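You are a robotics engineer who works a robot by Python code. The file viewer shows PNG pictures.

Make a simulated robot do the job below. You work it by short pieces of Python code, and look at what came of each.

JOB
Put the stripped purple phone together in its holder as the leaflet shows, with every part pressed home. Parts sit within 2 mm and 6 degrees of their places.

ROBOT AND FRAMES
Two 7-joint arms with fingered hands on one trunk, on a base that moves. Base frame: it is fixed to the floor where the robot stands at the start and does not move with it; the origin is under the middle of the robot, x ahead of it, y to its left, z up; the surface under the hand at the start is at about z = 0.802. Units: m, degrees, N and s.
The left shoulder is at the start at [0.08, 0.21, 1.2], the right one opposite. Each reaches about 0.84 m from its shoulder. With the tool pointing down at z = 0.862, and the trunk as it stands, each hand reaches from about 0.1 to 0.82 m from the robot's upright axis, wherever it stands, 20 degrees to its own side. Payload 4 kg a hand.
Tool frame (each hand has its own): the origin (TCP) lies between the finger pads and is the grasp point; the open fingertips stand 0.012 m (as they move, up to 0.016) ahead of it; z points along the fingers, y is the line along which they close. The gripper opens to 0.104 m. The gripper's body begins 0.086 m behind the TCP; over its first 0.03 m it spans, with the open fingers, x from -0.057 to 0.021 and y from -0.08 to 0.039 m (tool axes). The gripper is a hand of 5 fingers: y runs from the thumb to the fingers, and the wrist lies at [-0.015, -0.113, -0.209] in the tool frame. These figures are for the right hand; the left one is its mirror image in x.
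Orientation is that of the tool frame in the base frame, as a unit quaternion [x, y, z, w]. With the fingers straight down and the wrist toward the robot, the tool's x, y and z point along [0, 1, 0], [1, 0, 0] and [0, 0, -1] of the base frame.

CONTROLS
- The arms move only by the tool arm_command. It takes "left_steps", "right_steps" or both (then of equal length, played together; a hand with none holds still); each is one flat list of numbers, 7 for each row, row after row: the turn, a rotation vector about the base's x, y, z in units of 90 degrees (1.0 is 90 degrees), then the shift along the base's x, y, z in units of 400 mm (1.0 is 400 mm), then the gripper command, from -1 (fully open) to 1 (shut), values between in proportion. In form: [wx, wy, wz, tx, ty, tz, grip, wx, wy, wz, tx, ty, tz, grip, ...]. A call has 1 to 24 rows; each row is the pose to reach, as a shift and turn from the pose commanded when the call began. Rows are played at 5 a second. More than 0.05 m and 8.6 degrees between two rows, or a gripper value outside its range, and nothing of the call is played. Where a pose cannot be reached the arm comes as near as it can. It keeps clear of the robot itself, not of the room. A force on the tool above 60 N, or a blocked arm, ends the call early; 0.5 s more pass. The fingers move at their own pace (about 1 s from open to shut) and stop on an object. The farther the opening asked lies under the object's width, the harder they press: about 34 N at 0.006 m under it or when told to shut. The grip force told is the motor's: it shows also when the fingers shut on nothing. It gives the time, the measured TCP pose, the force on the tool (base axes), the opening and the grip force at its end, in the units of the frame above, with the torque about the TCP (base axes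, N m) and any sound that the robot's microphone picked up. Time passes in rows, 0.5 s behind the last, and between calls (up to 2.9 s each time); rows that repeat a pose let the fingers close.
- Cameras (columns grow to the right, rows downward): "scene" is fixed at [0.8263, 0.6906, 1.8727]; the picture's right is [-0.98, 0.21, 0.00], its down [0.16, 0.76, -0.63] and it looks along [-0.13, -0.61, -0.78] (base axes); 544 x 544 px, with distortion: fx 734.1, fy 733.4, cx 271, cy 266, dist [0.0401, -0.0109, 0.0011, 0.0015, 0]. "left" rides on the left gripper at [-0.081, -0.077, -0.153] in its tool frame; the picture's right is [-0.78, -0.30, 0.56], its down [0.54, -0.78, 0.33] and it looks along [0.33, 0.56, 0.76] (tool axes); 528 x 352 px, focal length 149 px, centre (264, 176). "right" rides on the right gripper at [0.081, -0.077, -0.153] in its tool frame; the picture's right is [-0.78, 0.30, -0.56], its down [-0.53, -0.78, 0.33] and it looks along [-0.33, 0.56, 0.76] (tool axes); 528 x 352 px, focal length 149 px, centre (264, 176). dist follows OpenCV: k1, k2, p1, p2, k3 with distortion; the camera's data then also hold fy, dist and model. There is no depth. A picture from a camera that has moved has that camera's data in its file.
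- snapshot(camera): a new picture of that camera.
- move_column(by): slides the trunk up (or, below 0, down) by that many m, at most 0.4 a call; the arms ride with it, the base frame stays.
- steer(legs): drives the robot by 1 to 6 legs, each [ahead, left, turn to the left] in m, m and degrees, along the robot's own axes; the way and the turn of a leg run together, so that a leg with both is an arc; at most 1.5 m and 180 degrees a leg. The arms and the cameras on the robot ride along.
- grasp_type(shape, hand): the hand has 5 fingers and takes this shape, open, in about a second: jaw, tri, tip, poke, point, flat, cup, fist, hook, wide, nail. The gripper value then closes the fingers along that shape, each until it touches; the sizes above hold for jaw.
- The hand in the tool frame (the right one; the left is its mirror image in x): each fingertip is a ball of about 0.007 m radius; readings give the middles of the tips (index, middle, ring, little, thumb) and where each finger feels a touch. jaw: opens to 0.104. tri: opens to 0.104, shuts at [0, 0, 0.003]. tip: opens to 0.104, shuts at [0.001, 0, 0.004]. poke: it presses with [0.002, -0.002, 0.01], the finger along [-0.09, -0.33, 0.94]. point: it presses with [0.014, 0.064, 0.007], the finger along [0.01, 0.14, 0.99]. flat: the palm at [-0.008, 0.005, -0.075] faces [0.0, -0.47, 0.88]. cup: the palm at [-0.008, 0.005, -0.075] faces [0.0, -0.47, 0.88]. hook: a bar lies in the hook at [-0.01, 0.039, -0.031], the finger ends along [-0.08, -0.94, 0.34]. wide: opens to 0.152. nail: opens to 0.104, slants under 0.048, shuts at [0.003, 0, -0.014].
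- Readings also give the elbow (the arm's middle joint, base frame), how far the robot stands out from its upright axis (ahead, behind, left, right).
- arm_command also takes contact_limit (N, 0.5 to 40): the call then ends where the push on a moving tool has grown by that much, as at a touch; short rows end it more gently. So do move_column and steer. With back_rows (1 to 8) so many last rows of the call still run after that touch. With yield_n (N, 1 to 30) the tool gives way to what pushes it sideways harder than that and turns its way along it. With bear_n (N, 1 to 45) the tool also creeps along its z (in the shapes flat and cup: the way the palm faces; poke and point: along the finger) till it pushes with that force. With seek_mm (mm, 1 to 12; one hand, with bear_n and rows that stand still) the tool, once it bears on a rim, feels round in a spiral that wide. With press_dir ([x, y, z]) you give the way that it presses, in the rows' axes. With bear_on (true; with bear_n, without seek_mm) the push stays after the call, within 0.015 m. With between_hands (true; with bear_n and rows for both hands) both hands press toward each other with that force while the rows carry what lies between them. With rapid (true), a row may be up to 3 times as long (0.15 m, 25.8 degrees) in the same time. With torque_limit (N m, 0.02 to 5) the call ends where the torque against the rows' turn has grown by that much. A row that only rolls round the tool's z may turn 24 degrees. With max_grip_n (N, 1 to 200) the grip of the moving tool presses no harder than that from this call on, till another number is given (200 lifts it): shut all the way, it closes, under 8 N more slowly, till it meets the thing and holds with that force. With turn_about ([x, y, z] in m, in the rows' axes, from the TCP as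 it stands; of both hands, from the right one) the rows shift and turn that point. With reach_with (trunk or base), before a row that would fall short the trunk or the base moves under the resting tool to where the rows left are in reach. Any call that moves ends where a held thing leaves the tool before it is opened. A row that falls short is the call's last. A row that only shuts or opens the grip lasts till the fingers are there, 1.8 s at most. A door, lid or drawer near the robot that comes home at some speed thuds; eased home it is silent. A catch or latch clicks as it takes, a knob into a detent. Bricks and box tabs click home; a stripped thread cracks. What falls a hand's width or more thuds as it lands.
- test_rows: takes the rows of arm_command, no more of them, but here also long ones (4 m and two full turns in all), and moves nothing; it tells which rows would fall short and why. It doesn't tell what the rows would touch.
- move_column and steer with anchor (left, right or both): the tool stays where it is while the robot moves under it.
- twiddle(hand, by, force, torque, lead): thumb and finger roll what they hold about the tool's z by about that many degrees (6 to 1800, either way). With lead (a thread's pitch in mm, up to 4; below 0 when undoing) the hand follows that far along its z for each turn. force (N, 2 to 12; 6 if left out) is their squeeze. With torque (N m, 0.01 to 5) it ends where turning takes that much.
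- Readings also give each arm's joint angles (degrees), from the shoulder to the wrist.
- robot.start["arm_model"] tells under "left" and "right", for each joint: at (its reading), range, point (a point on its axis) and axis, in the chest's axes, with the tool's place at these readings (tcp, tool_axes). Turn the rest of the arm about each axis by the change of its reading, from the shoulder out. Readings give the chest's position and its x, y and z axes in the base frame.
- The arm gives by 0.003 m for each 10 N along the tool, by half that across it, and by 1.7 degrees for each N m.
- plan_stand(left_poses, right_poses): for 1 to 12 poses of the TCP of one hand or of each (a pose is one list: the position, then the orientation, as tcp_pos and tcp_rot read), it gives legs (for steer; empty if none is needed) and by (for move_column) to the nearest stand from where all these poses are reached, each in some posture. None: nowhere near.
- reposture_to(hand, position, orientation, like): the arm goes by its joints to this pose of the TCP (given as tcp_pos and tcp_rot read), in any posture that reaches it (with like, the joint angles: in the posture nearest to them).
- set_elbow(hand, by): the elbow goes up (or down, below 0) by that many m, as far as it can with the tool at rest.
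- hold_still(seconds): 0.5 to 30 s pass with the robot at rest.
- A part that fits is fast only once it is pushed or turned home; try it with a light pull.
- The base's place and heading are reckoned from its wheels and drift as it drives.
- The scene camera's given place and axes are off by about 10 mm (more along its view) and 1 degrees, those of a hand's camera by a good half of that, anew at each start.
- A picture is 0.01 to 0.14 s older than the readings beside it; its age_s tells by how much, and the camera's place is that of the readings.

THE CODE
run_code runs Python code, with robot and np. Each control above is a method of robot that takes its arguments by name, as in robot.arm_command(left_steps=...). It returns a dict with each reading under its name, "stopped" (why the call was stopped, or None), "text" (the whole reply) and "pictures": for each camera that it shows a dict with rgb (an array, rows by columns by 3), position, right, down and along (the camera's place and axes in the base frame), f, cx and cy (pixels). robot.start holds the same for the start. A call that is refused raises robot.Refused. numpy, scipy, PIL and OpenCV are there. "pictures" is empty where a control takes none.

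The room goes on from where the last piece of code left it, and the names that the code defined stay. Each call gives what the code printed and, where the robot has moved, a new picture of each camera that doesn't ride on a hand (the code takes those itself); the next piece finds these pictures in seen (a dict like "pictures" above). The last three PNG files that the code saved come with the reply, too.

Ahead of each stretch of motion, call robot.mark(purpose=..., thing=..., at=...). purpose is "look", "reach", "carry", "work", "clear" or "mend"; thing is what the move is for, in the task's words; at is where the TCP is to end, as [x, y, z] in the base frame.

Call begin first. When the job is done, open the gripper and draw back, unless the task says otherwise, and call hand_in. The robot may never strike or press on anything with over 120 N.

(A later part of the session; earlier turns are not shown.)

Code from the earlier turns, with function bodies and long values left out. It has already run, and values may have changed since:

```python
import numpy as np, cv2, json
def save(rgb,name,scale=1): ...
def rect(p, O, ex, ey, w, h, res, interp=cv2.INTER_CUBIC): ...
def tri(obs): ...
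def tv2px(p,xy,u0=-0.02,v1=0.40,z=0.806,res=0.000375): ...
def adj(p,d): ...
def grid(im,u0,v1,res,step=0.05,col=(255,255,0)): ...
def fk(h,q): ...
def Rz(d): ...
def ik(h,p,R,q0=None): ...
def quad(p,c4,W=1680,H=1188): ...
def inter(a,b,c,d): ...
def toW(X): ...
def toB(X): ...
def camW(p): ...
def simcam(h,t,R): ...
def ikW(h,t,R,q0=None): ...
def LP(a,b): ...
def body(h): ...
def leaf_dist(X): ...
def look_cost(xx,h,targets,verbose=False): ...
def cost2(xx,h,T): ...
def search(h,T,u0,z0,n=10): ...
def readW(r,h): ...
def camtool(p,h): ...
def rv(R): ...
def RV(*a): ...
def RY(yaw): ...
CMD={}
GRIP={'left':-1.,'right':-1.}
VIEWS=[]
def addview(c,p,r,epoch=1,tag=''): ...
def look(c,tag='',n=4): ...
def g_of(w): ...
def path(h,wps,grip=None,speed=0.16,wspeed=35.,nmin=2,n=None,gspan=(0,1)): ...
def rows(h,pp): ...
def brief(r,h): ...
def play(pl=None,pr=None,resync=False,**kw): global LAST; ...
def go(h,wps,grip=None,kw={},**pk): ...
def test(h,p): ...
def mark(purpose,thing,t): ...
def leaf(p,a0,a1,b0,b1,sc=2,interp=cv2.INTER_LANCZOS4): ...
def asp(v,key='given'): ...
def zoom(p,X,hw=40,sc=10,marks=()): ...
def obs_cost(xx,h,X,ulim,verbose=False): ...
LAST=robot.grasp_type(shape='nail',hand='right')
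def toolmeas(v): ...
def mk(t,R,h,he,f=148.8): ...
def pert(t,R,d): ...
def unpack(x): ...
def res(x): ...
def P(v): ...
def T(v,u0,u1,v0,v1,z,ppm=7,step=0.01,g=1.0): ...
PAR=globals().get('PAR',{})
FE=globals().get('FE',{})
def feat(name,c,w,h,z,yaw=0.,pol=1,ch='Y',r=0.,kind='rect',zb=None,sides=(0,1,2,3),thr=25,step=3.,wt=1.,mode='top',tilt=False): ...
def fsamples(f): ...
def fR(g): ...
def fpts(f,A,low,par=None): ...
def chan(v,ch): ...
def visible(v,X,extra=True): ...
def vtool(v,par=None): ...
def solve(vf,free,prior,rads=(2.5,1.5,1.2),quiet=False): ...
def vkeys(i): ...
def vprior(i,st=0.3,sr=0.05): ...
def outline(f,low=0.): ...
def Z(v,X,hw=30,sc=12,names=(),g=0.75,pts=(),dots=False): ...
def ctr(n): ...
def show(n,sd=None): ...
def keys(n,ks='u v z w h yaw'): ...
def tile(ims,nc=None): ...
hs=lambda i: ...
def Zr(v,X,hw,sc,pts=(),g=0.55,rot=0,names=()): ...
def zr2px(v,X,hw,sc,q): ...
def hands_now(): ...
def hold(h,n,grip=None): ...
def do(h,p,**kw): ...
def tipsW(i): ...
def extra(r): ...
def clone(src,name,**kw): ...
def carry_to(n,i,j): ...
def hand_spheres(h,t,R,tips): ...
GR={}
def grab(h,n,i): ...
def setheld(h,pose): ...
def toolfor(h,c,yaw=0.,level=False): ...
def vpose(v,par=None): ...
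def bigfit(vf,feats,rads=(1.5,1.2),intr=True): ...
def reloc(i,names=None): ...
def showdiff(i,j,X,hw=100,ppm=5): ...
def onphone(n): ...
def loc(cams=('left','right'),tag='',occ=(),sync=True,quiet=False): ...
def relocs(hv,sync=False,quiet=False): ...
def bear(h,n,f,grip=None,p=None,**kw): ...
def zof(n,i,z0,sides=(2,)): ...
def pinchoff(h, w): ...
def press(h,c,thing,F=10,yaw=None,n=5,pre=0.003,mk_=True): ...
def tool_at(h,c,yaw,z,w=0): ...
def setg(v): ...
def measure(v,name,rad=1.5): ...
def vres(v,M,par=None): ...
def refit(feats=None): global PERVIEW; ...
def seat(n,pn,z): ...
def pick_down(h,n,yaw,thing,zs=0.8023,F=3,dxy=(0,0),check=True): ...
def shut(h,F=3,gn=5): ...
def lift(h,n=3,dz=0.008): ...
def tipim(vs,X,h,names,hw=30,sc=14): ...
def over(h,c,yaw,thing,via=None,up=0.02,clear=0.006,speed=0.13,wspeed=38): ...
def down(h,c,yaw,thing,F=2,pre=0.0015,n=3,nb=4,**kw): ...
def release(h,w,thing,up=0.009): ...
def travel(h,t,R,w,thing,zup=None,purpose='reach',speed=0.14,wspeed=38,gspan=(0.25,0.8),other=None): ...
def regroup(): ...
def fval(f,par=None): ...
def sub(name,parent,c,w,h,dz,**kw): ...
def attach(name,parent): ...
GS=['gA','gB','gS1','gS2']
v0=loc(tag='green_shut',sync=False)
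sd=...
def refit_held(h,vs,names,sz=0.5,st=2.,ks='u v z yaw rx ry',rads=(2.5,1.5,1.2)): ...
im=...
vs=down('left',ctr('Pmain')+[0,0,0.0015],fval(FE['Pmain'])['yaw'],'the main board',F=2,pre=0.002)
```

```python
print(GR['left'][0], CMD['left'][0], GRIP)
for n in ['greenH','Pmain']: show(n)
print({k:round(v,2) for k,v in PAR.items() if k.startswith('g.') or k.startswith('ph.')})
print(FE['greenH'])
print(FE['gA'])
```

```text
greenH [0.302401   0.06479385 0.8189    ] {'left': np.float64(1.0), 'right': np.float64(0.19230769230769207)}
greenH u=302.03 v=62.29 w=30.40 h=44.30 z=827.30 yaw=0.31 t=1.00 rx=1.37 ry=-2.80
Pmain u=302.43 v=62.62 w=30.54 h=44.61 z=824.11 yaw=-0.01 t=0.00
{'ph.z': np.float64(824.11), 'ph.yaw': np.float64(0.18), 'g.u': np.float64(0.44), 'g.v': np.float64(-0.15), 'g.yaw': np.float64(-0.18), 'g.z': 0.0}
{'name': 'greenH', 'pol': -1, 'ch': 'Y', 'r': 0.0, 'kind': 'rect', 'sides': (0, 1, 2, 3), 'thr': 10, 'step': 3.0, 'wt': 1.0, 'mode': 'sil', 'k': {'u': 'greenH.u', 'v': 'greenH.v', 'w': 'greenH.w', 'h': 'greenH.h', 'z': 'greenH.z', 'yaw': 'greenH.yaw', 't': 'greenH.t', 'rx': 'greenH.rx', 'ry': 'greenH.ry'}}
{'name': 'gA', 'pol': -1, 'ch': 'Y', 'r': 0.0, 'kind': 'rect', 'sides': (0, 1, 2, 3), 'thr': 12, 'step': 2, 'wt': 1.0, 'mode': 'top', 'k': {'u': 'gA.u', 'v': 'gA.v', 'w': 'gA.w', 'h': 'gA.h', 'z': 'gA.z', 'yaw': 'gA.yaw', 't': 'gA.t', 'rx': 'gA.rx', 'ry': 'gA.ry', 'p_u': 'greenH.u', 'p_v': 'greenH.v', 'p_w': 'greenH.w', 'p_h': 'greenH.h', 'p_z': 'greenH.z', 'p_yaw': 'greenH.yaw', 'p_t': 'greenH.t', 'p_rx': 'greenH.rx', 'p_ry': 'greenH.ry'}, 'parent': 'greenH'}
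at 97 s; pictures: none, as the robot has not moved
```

```python
h='left'
t=CMD[h][0]+[0.0003,0.0003,0]; R=CMD[h][1]
mark('carry','the main board',t)
do(h,[(t,R,1.0)])
vs=release('left',0.035,'the main board')
PAR['greenH.z']=824.9; PAR['greenH.rx']=0.; PAR['greenH.ry']=0.
sd=solve({i:['greenH']+GS for i in vs},keys('greenH','u v z yaw rx ry'),{'greenH.z':(824.9,1.5),'greenH.rx':(0,2),'greenH.ry':(0,2)},(2.5,1.5,1.2)); show('greenH',sd); show('Pmain')
X=ctr('Pmain')
save(tile([Zr(i,X,35,12,names=['greenH','gA','gB']) for i in vs]),'a.png')
save(tile([Zr(i,X,35,12) for i in vs]),'b.png')
```

```text
[97.3] left read [302.3  66.  819.1] [  0.1  -0.2 -91.1] cmd [302.7  65.1 818.9] [  0.1  -0.3 -91.2] F [ 0.3 -0.7  2.9] w 0.0249 gf 4.4 stopped None {'left_touch': [[0.0002, 0.0148, -0.0076], None, None, None, [0.0015, -0.0171, -0.0077]]}
[99.2] left read [302.9  65.2 827. ] [  0.1  -0.  -91.1] cmd [302.7  65.1 827.9] [  0.1  -0.3 -91.2] F [ 0.5  0.4 -0.3] w 0.035 gf 0.0 stopped None {}
view 94 left: tool [302.45  65.31 826.68] [  0.14  -0.11 -91.18] minus cmd [-0.25  0.21 -1.22] d [-0.77 -0.07 -0.08 -0.01 -0.03 -0.04] n 264 res 0.06
view 95 right: tool [479.21 159.73 867.77] [-0.24  0.11 32.99] minus cmd [-0.06  0.03 -0.04] d [-0.25 -0.26 -0.31 -0.05 -0.04 -0.01] n 259 res 0.07
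phone shift [ 0.47 -0.17 -0.18]
fit {94: (113, 0.16), 95: (35, 0.21)}
greenH u=302.32±0.07 v=62.53±0.05 w=30.40 h=44.30 z=825.52±0.10 yaw=2.52±0.24 t=1.00 rx=0.34±0.41 ry=-1.31±0.48
Pmain u=302.46 v=62.59 w=30.54 h=44.61 z=824.11 yaw=-0.01 t=0.00
at 99 s; pictures: scene, a.png, b.png
```

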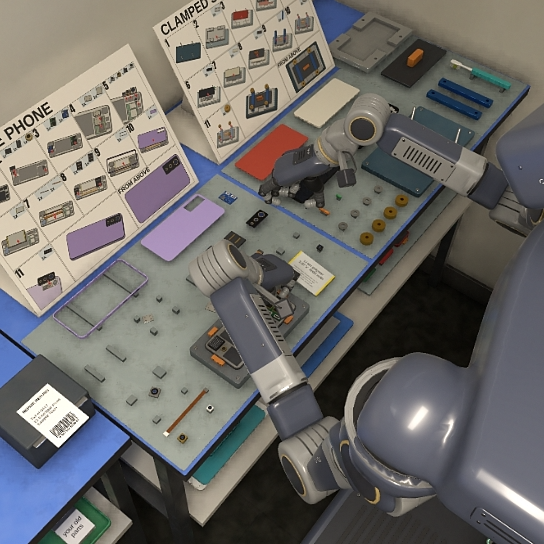

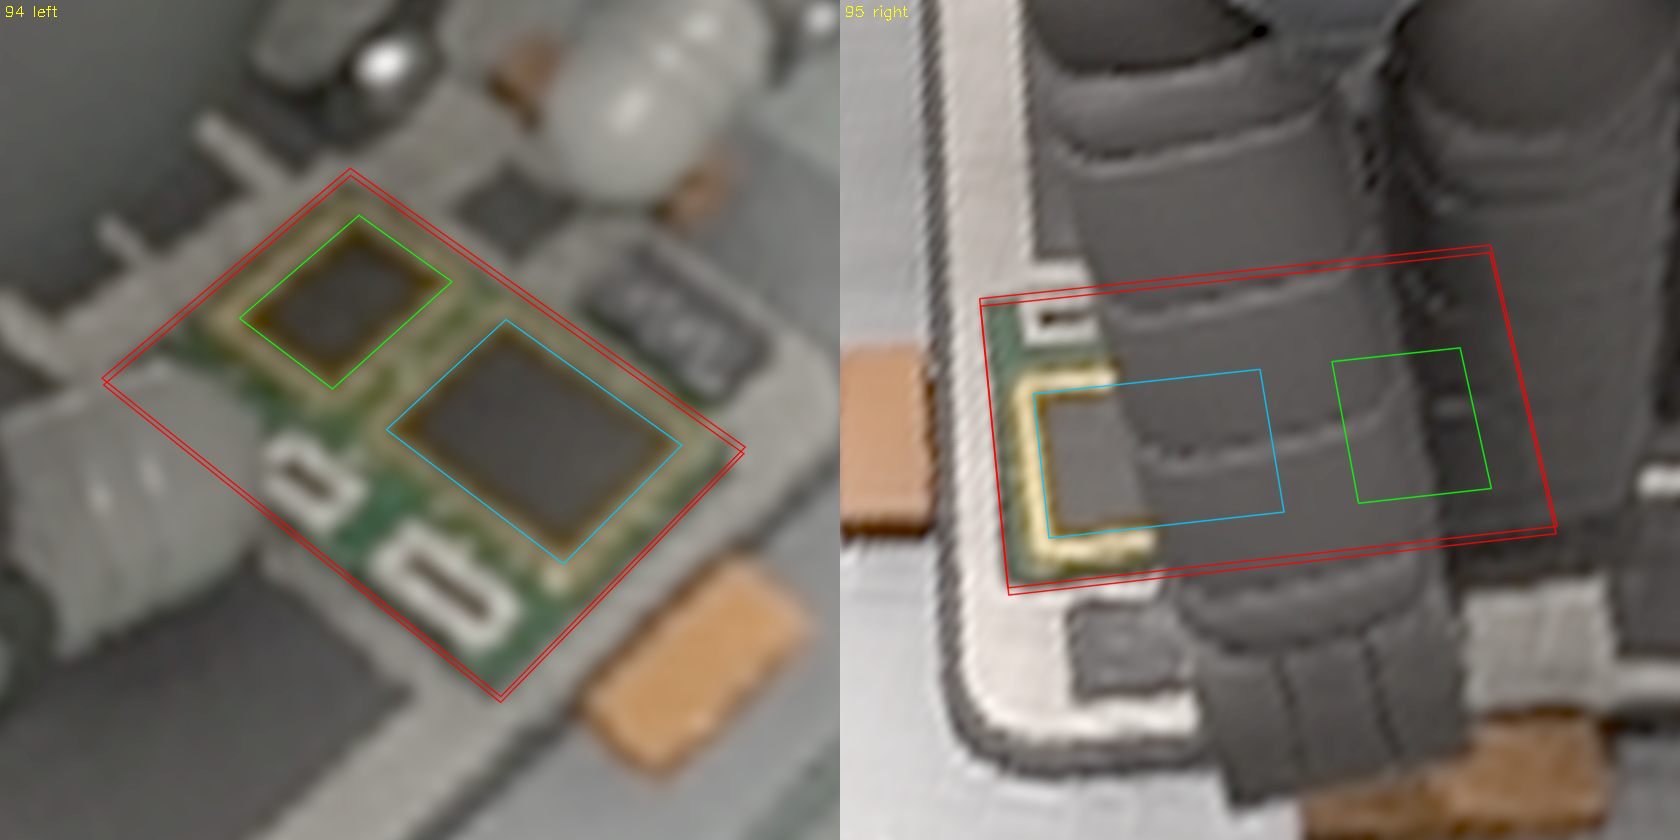

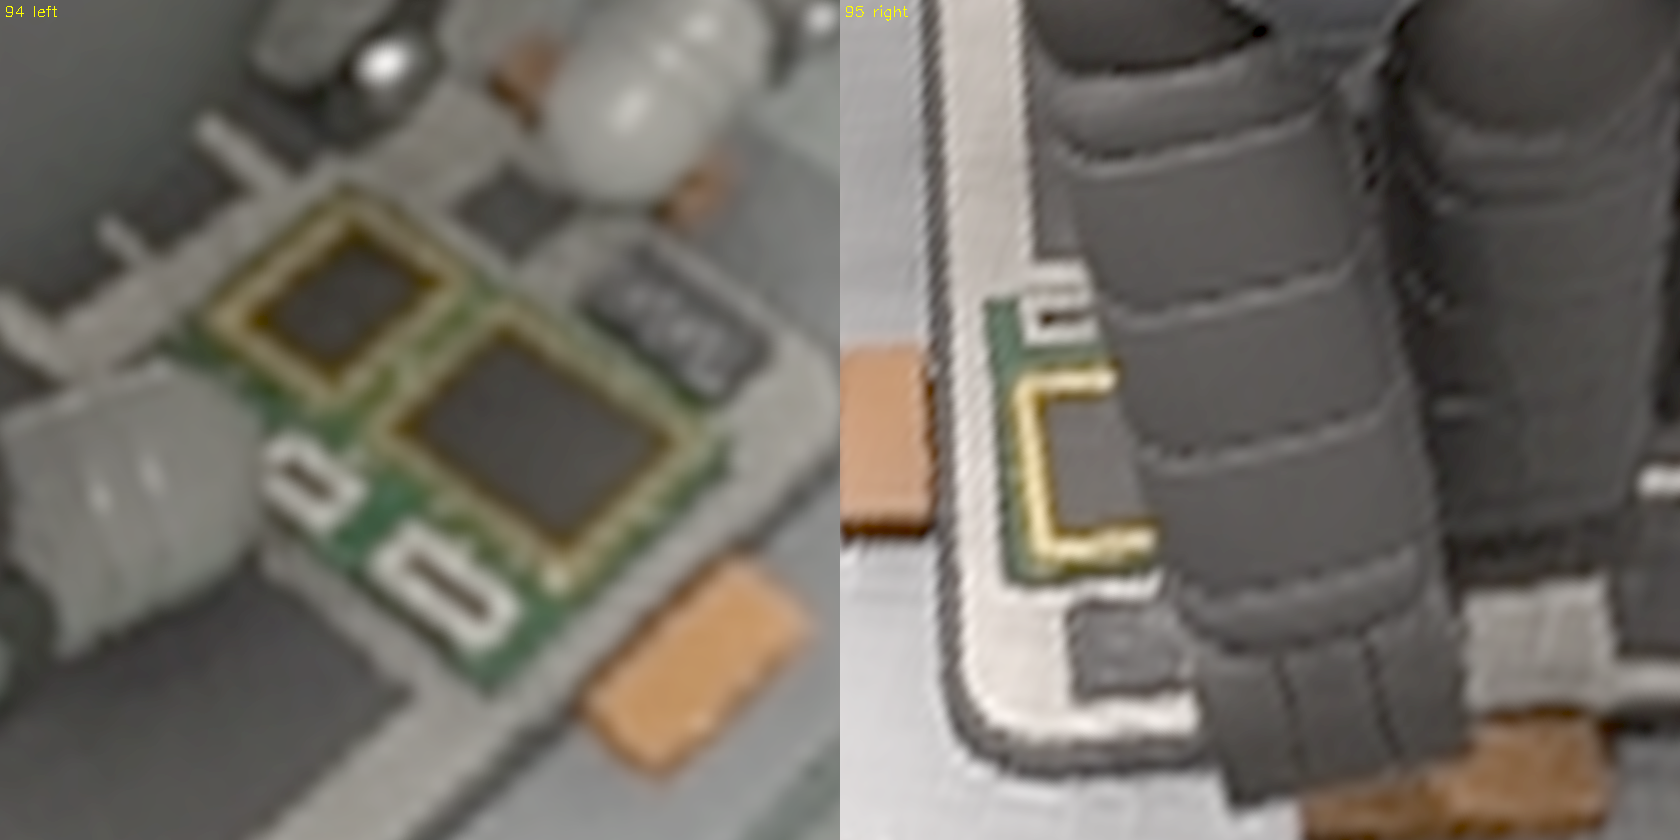

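```python
def Tn(i,u0,u1,v0,v1,z,ppm,names,g=0.7):
    im=rect(P(VIEWS[i]),[u0,v1,z],[1,0,0],[0,-1,0],u1-u0,v1-v0,0.001/ppm,cv2.INTER_LANCZOS4)
    im=(255*(im/255.)**g).astype(np.uint8); p=VIEWS[i]['pose']['position']
    for j,n in enumerate(names):
        Y=outline(FE[n],0); k=(z-p[2])/(Y[:,2]-p[2]); Q=p+(Y-p)*k[:,None]
        q=np.c_[(Q[:,0]-u0),(v1-Q[:,1])]*1000*ppm
        cv2.polylines(im,[np.int32(q*16)],False,[(255,0,0),(0,255,0),(0,200,255),(255,0,255),(255,255,0)][j%5],1,cv2.LINE_AA,4)
    cv2.putText(im,f"{i} {VIEWS[i]['cam']}",(4,16),0,0.5,(255,255,0),1)
    return im
save(tile([Tn(94,.275,.335,.03,.095,.8245,14,['Pmain','greenH']),Tn(94,.275,.335,.03,.095,.8245,14,[])]),'a.png')
save(tile([Tn(92,.275,.335,.03,.095,.8273,14,['Pmain']),Tn(95,.275,.335,.03,.095,.8245,14,['Pmain','greenH'])]),'b.png')
```

```text
at 99 s; pictures: a.png, b.png
```

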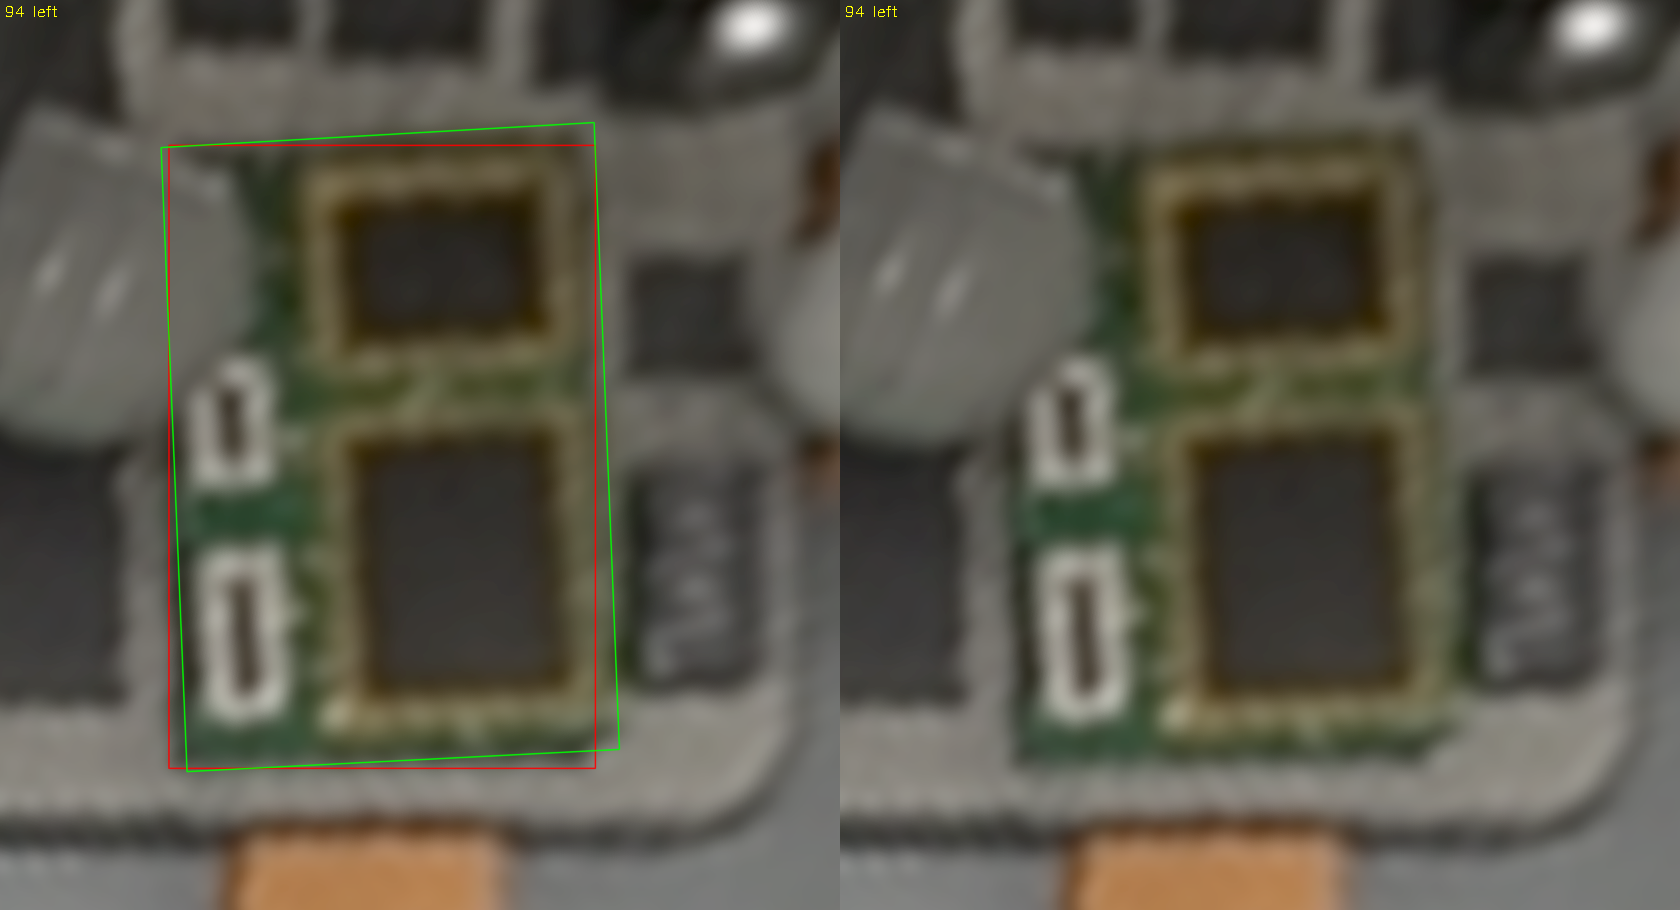

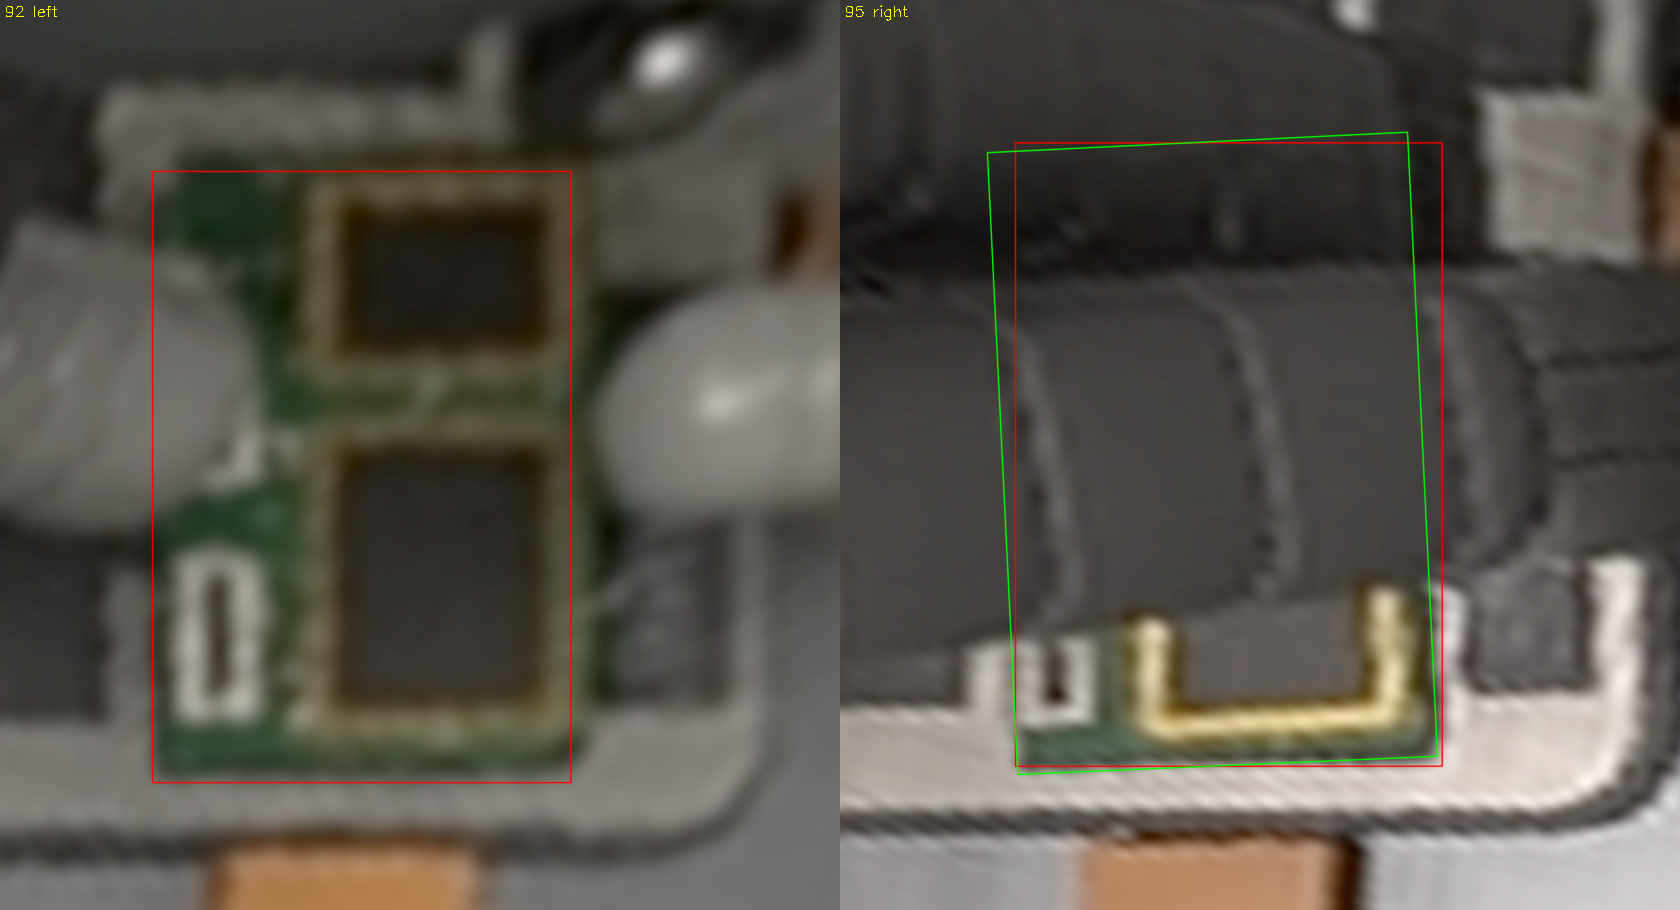

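```python
print(LAST['left_fingertips'][0],LAST['left_fingertips'][4]); show('earH')
h='left'; R=RY(-91.4)
t=np.array([ctr('Pmain')[0],0.0708,0.8167]); t[0]+=0.0002
mark('mend','the main board',t)
p=path(h,[(t+[0,-0.001,0.006],R),(t+[0,0,0.002],R)],n=4); p+=[p[-1]]*4
r=bear(h,0,2,p=p)
vs=loc(tag='resquare',occ=['greenH'],sync=False)
sd=solve({i:['greenH']+GS for i in vs},keys('greenH','u v z yaw rx ry'),{'greenH.z':(825.3,0.7),'greenH.rx':(0,1),'greenH.ry':(0,1)},(2.5,1.5,1.2)); show('greenH',sd); show('Pmain')
print((tipsW(vs[0])*1000).round(1))
save(tile(tipim(vs,ctr('Pmain'),h,['Pmain'],35,12)),'a.png')
```

```text
[-0.0008, 0.0246, -0.014] [-0.0015, -0.027, -0.0154]
earH u=324.26 v=53.59 w=16.04 h=9.18 z=825.86 yaw=89.99 t=3.26
[101.0] left read [304.3  72.3 817.3] [ -0.4  -0.1 -91.6] cmd [302.7  70.8 818.7] [  0.   -0.  -91.4] F [-0.7 -0.5  2.8] w 0.0345 gf 0.1 stopped None {'left_mean force': [-0.64, 0.26, 2.79], 'left_touch': [[-0.0047, 0.0204, -0.0062], None, None, None, None], 'right_mean force': [0.31, 0.15, -0.29]}
view 96 left: tool [303.38  70.47 816.53] [ -0.45  -0.17 -91.71] minus cmd [ 0.73 -0.33  0.13] d [-0.48 -1.47 -0.05  0.   -0.01 -0.07] n 246 res 0.07
view 97 right: tool [479.08 159.57 867.81] [-0.22  0.11 32.97] minus cmd [-0.13 -0.15  0.04] d [-0.25 -0.26 -0.27 -0.03 -0.04 -0.02] n 271 res 0.06
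phone shift [ 0.54 -0.03 -0.11]
fit {96: (108, 0.16), 97: (37, 0.22)}
greenH u=302.31±0.07 v=62.76±0.05 w=30.40 h=44.30 z=825.55±0.09 yaw=2.60±0.25 t=1.00 rx=0.35±0.36 ry=-0.82±0.43
Pmain u=302.54 v=62.79 w=30.54 h=44.61 z=824.11 yaw=0.07 t=0.00
[[328.1  67.5 830.7]
 [301.3  78.5 864.6]
 [297.9  95.  870.8]
 [296.3 107.2 877.9]
 [278.9  69.4 832. ]]
at 101 s; pictures: scene, a.png
```

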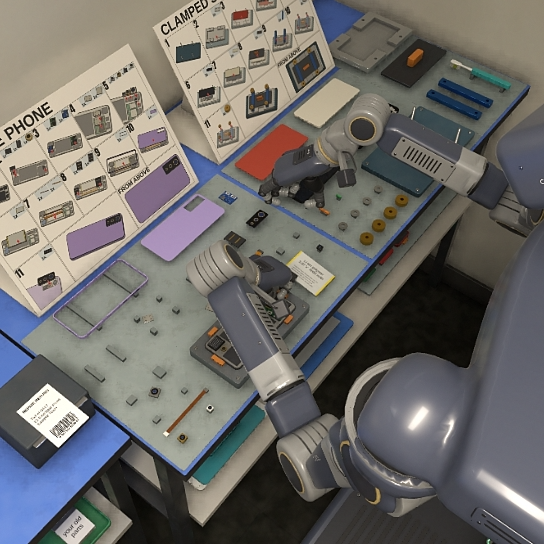

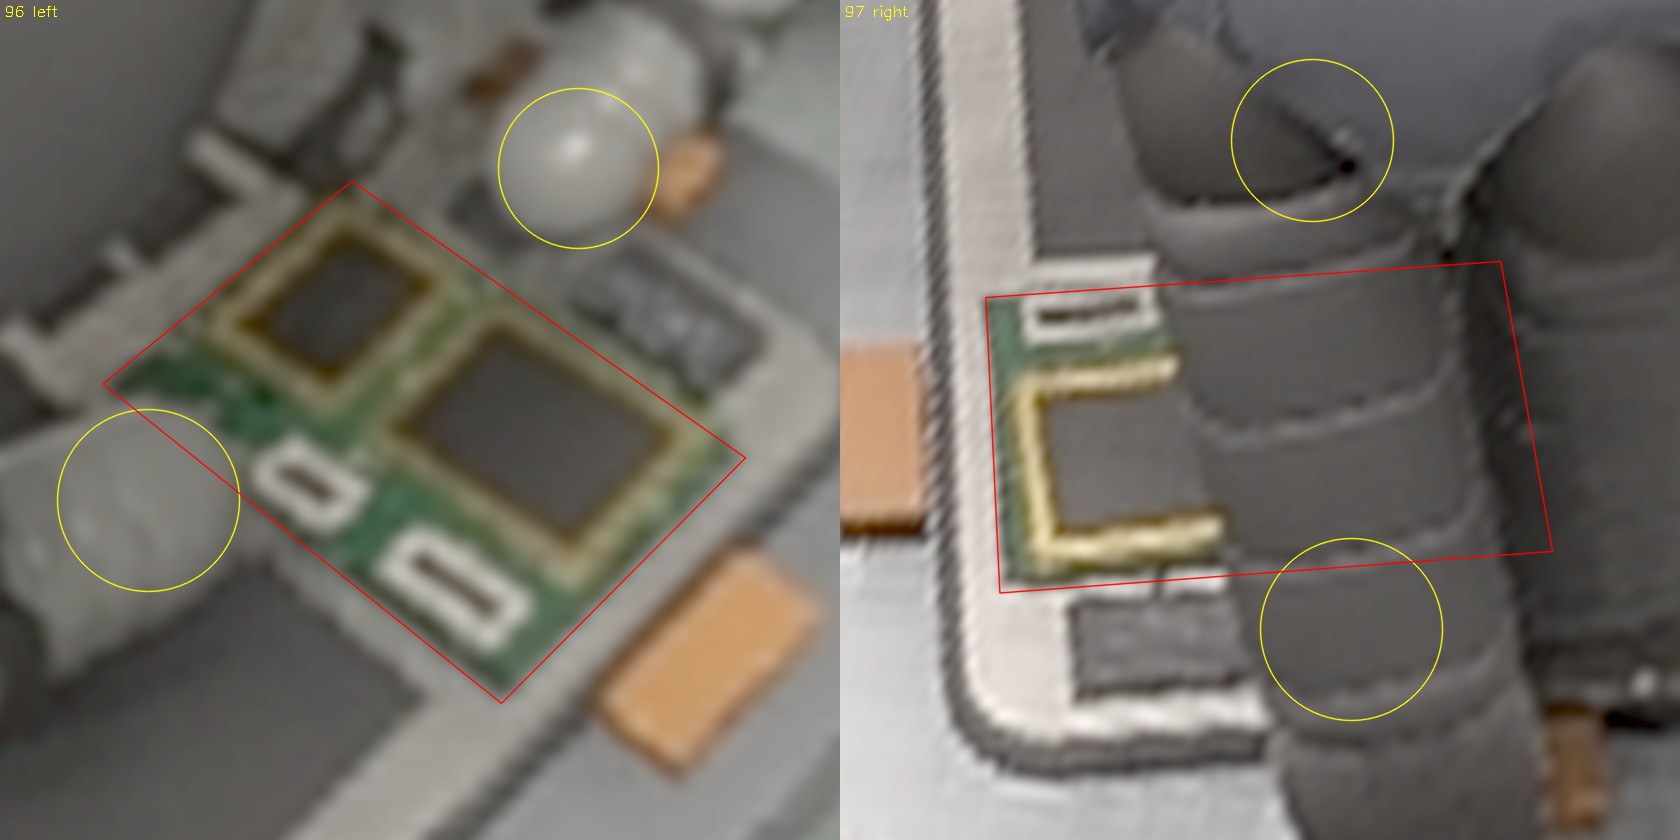

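```python
print(r['left_fingertips'][0],r['left_fingertips'][4])
t0,R0=vtool(VIEWS[96]); CMD[h]=(np.r_[t0[:2],CMD[h][0][2]-0.0022+0.0],R0) if False else CMD[h]
print(CMD[h][0])
t=CMD[h][0]+[-0.0007,0,0]; R=Rz(0.2)@CMD[h][1]
r=bear(h,0,2,p=[(t,R,g_of(0.031)),(t,R,g_of(0.0265)),(t,R,g_of(0.0265))])
print(r['left_fingertips'][0],r['left_fingertips'][4])
vs=loc(tag='resquare2',occ=['greenH'],sync=False)
sd=solve({i:['greenH']+GS for i in vs},keys('greenH','u v z yaw rx ry'),{'greenH.z':(825.0,1.5),'greenH.rx':(0,2),'greenH.ry':(0,2)},(2.5,1.5,1.2)); show('greenH',sd); show('Pmain')
save(tile([Tn(vs[0],.275,.335,.03,.095,.8245,14,['Pmain','greenH']),Zr(vs[1],ctr('Pmain'),32.5,14,names=['Pmain'])]),'a.png')
```

```text
[-0.0023, 0.0247, -0.0142] [-0.0019, -0.0245, -0.0154]
[0.30265526 0.0708     0.8164    ]
[102.7] left read [302.8  70.3 816.9] [ -0.4  -0.1 -91.6] cmd [302.   70.8 816.4] [  0.   -0.  -91.2] F [-0.  -0.5  2.9] w 0.0266 gf 2.1 stopped None {'left_mean force': [-0.03, 0.65, 2.95], 'left_touch': [[0.0002, 0.0158, -0.0081], None, None, None, [0.0025, -0.0152, -0.0084]], 'right_mean force': [-0.27, -0.22, -0.03]}
[-0.0027, 0.0204, -0.014] [-0.0018, -0.0209, -0.0155]
view 98 left: tool [302.56  70.15 816.23] [ -0.47  -0.1  -91.69] minus cmd [ 0.61 -0.65  0.28] d [-0.07 -0.72 -0.01 -0.   -0.06  0.01] n 246 res 0.06
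view 99 right: tool [479.14 159.54 867.8 ] [-0.22  0.12 32.97] minus cmd [-0.07 -0.19  0.02] d [-0.26 -0.24 -0.29 -0.04 -0.03 -0.02] n 261 res 0.07
phone shift [ 0.55  0.02 -0.1 ]
fit {98: (98, 0.12), 99: (30, 0.15)}
greenH u=302.81±0.07 v=62.68±0.05 w=30.40 h=44.30 z=825.49±0.10 yaw=-1.62±0.24 t=1.00 rx=1.12±0.36 ry=-1.00±0.45
Pmain u=302.55 v=62.86 w=30.54 h=44.61 z=824.11 yaw=0.08 t=0.00
at 103 s; pictures: scene, a.png
```

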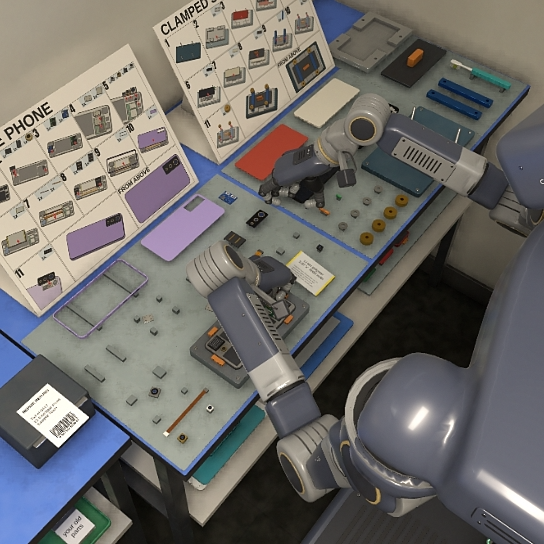

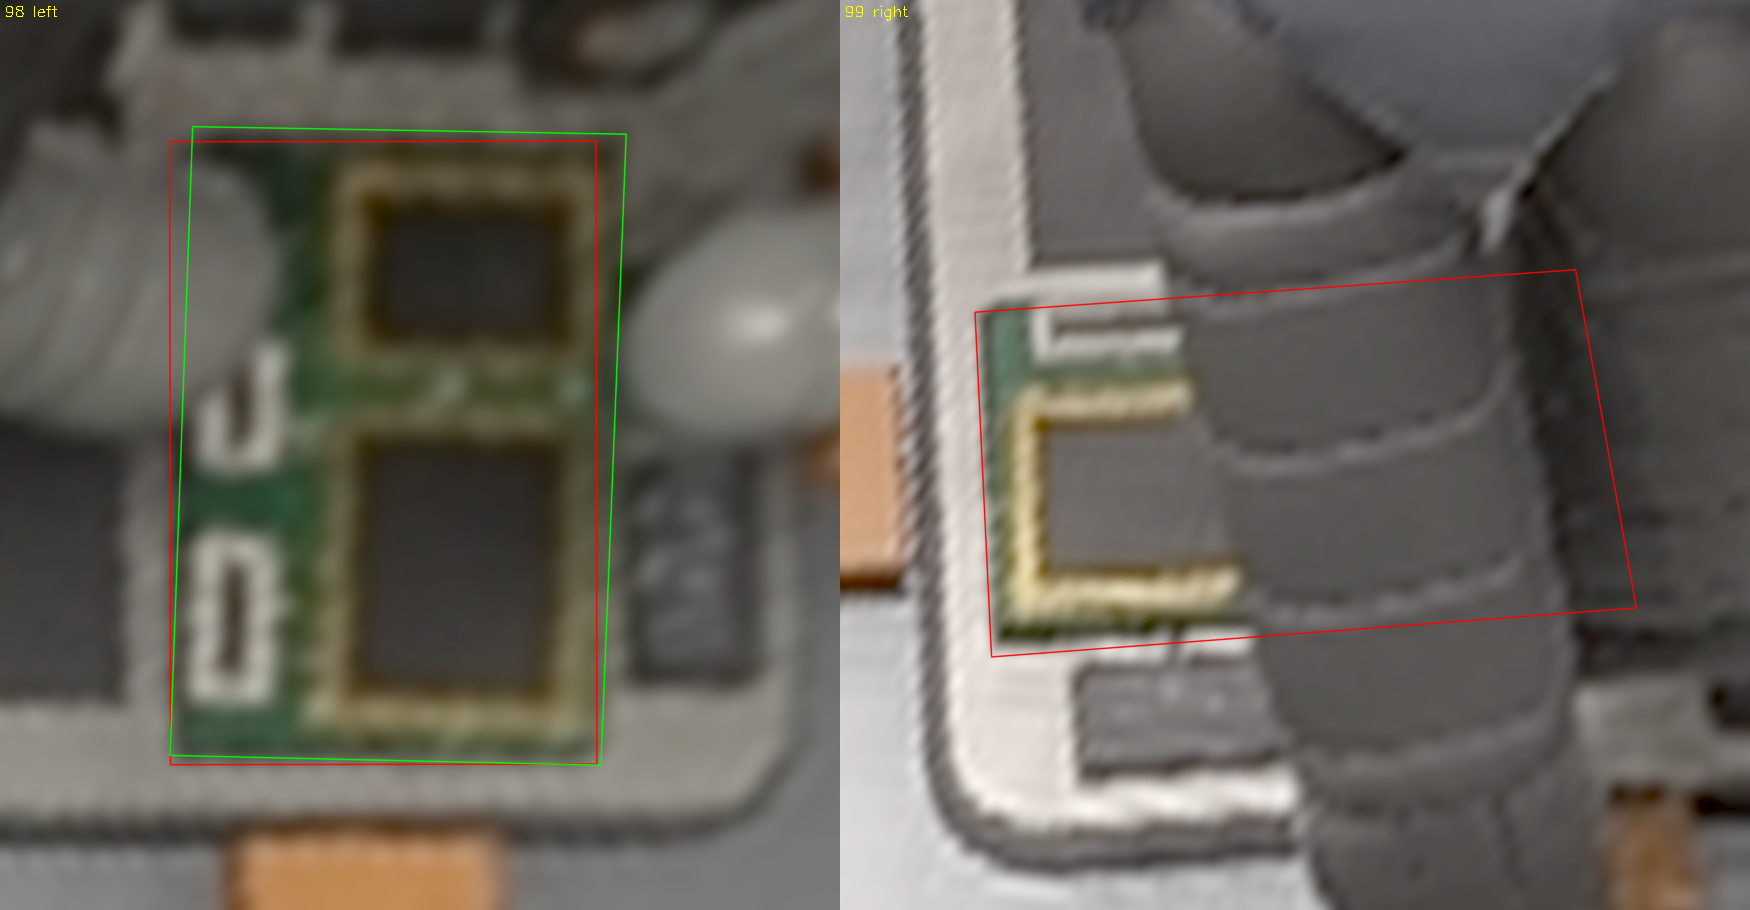

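```python
grab(h,'greenH',98)
c=ctr('greenH'); tv,Rv=vtool(VIEWS[98]); dR=Rz(1.7); d=(ctr('Pmain')-c); d[2]=0
tn=c+dR@(tv-c)+d; dt=tn-tv; print(dt*1000)
t=CMD[h][0]+dt+[0,0,0.0009]; R=dR@CMD[h][1]
r=do(h,[(t,R,GRIP[h])]*2)
vs=loc(tag='resquare3',occ=['greenH'],sync=False)
def fitg(vs,z0=825.0):
    sd=solve({i:['greenH']+GS for i in vs},keys('greenH','u v z yaw rx ry'),{'greenH.z':(z0,1.5),'greenH.rx':(0,2),'greenH.ry':(0,2)},(2.5,1.5,1.2)); show('greenH',sd); show('Pmain')
    save(tile([Tn(vs[0],.275,.335,.03,.095,.8245,14,['Pmain','greenH']),Zr(vs[1],ctr('Pmain'),32.5,14,names=['Pmain'])]),'a.png')
fitg(vs)
```

```text
in hand [-7.51  0.43 -9.21] yaw 90.07
[-0.48067517  0.16867332  0.        ]
[103.6] left read [302.7  70.8 817.3] [ -0.6  -0.2 -89.7] cmd [301.5  71.  816.8] [  0.   -0.  -89.5] F [-0.9 -0.6  2.7] w 0.0263 gf 0.6 stopped None {'left_touch': [[-0.0029, 0.0163, -0.0073], None, None, None, [0.0015, -0.0147, -0.008]]}
view 100 left: tool [302.6   70.54 816.64] [ -0.55  -0.21 -89.85] minus cmd [ 1.12 -0.43 -0.21] d [-0.47 -0.01 -0.61  0.03 -0.03 -0.05] n 244 res 0.05
view 101 right: tool [479.09 159.65 867.92] [-0.23  0.11 32.98] minus cmd [-0.12 -0.08  0.14] d [-0.25 -0.2  -0.33 -0.05 -0.04 -0.02] n 270 res 0.06
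phone shift [0.67 0.25 0.02]
fit {100: (86, 0.12), 101: (22, 0.17)}
greenH u=303.07±0.07 v=63.08±0.05 w=30.40 h=44.30 z=825.60±0.10 yaw=-0.30±0.25 t=1.00 rx=1.91±0.42 ry=-0.37±0.52
Pmain u=302.69 v=63.19 w=30.54 h=44.61 z=824.11 yaw=0.20 t=0.00
at 104 s; pictures: scene, a.png
```

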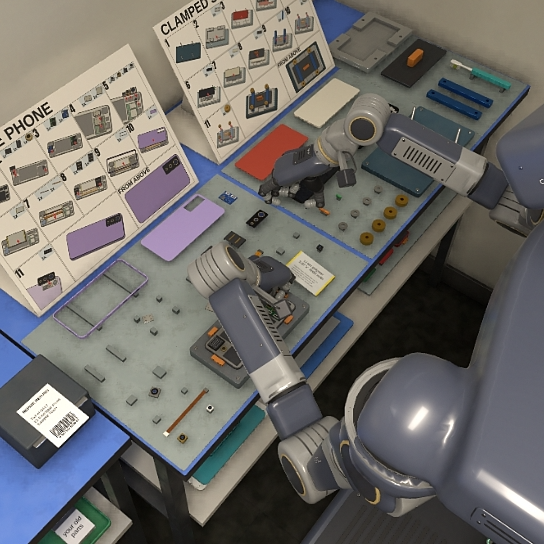

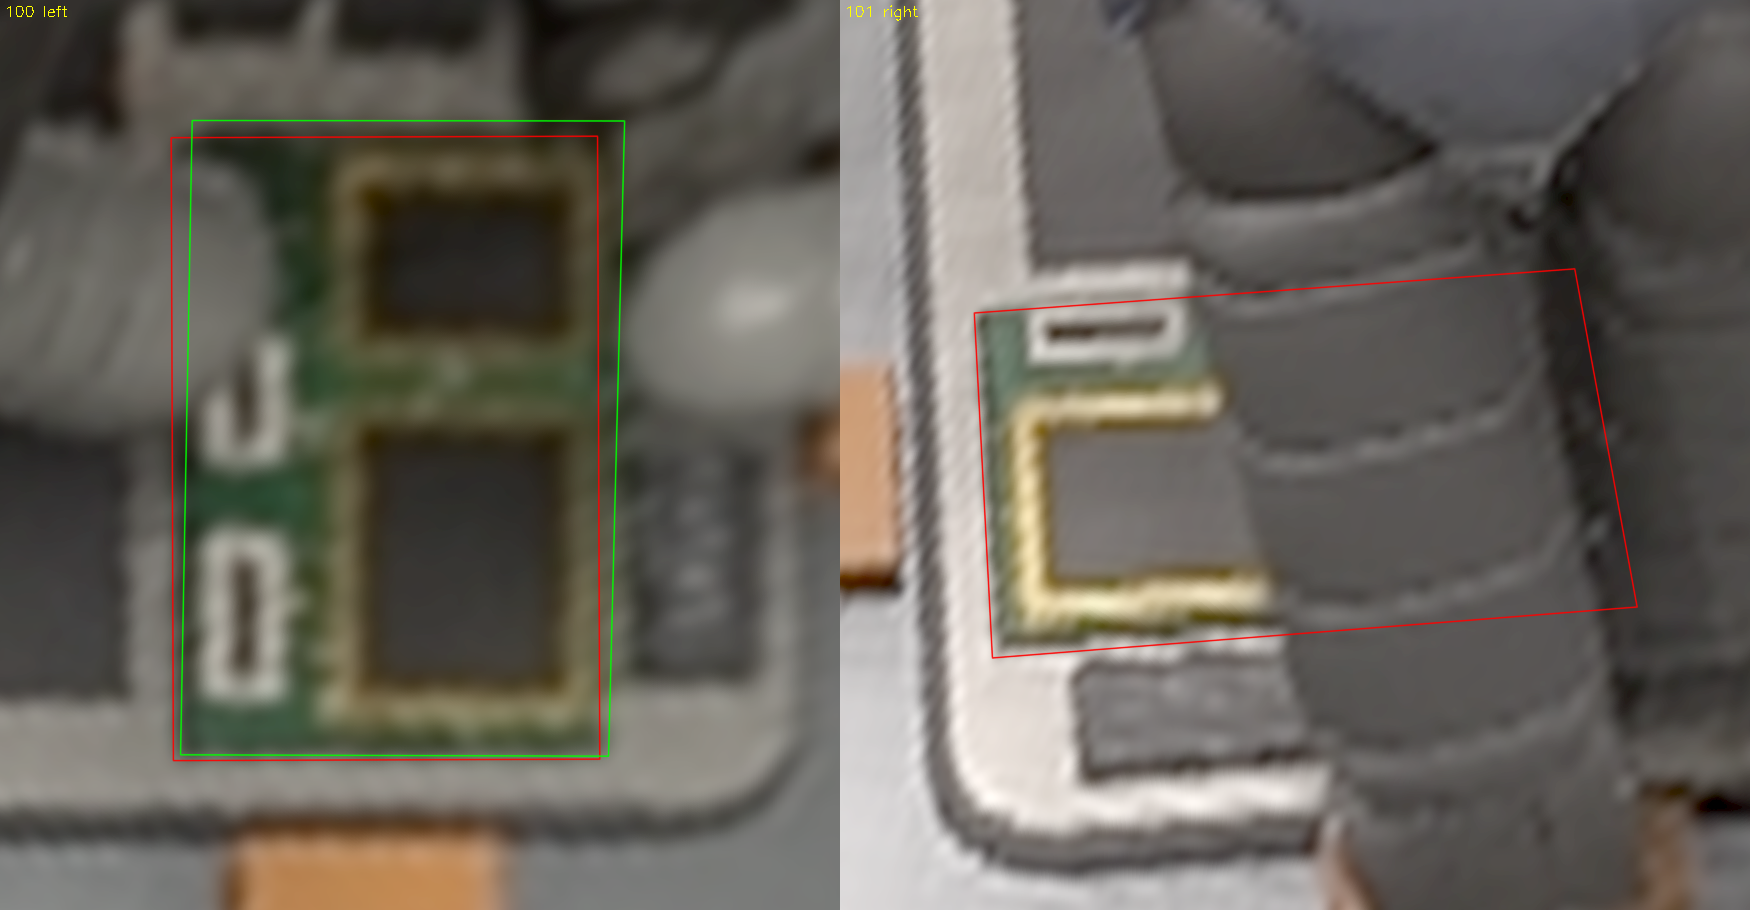

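```python
vs=release('left',0.033,'the main board',up=0.008)
fitg(vs,824.5)
```

```text
[105.5] left read [301.5  71.9 824.6] [ -0.7  -0.1 -89.7] cmd [301.5  71.  824.8] [  0.   -0.  -89.5] F [-0.1 -0.  -0.4] w 0.0324 gf 0.0 stopped None {}
view 102 left: tool [301.5   70.43 824.22] [ -0.65  -0.17 -89.84] minus cmd [ 0.02 -0.54 -0.63] d [-0.68 -1.16 -0.4   0.02 -0.04 -0.04] n 269 res 0.05
view 103 right: tool [479.24 159.72 867.76] [-0.24  0.13 32.98] minus cmd [ 0.02 -0.01 -0.01] d [-0.22 -0.27 -0.32 -0.06 -0.03 -0.02] n 291 res 0.07
phone shift [0.61 0.23 0.03]
fit {102: (106, 0.12), 103: (35, 0.16)}
greenH u=302.67±0.06 v=63.09±0.05 w=30.40 h=44.30 z=825.49±0.09 yaw=-0.05±0.21 t=1.00 rx=1.23±0.36 ry=-0.06±0.43
Pmain u=302.63 v=63.17 w=30.54 h=44.61 z=824.11 yaw=0.20 t=0.00
at 106 s; pictures: scene, a.png
```

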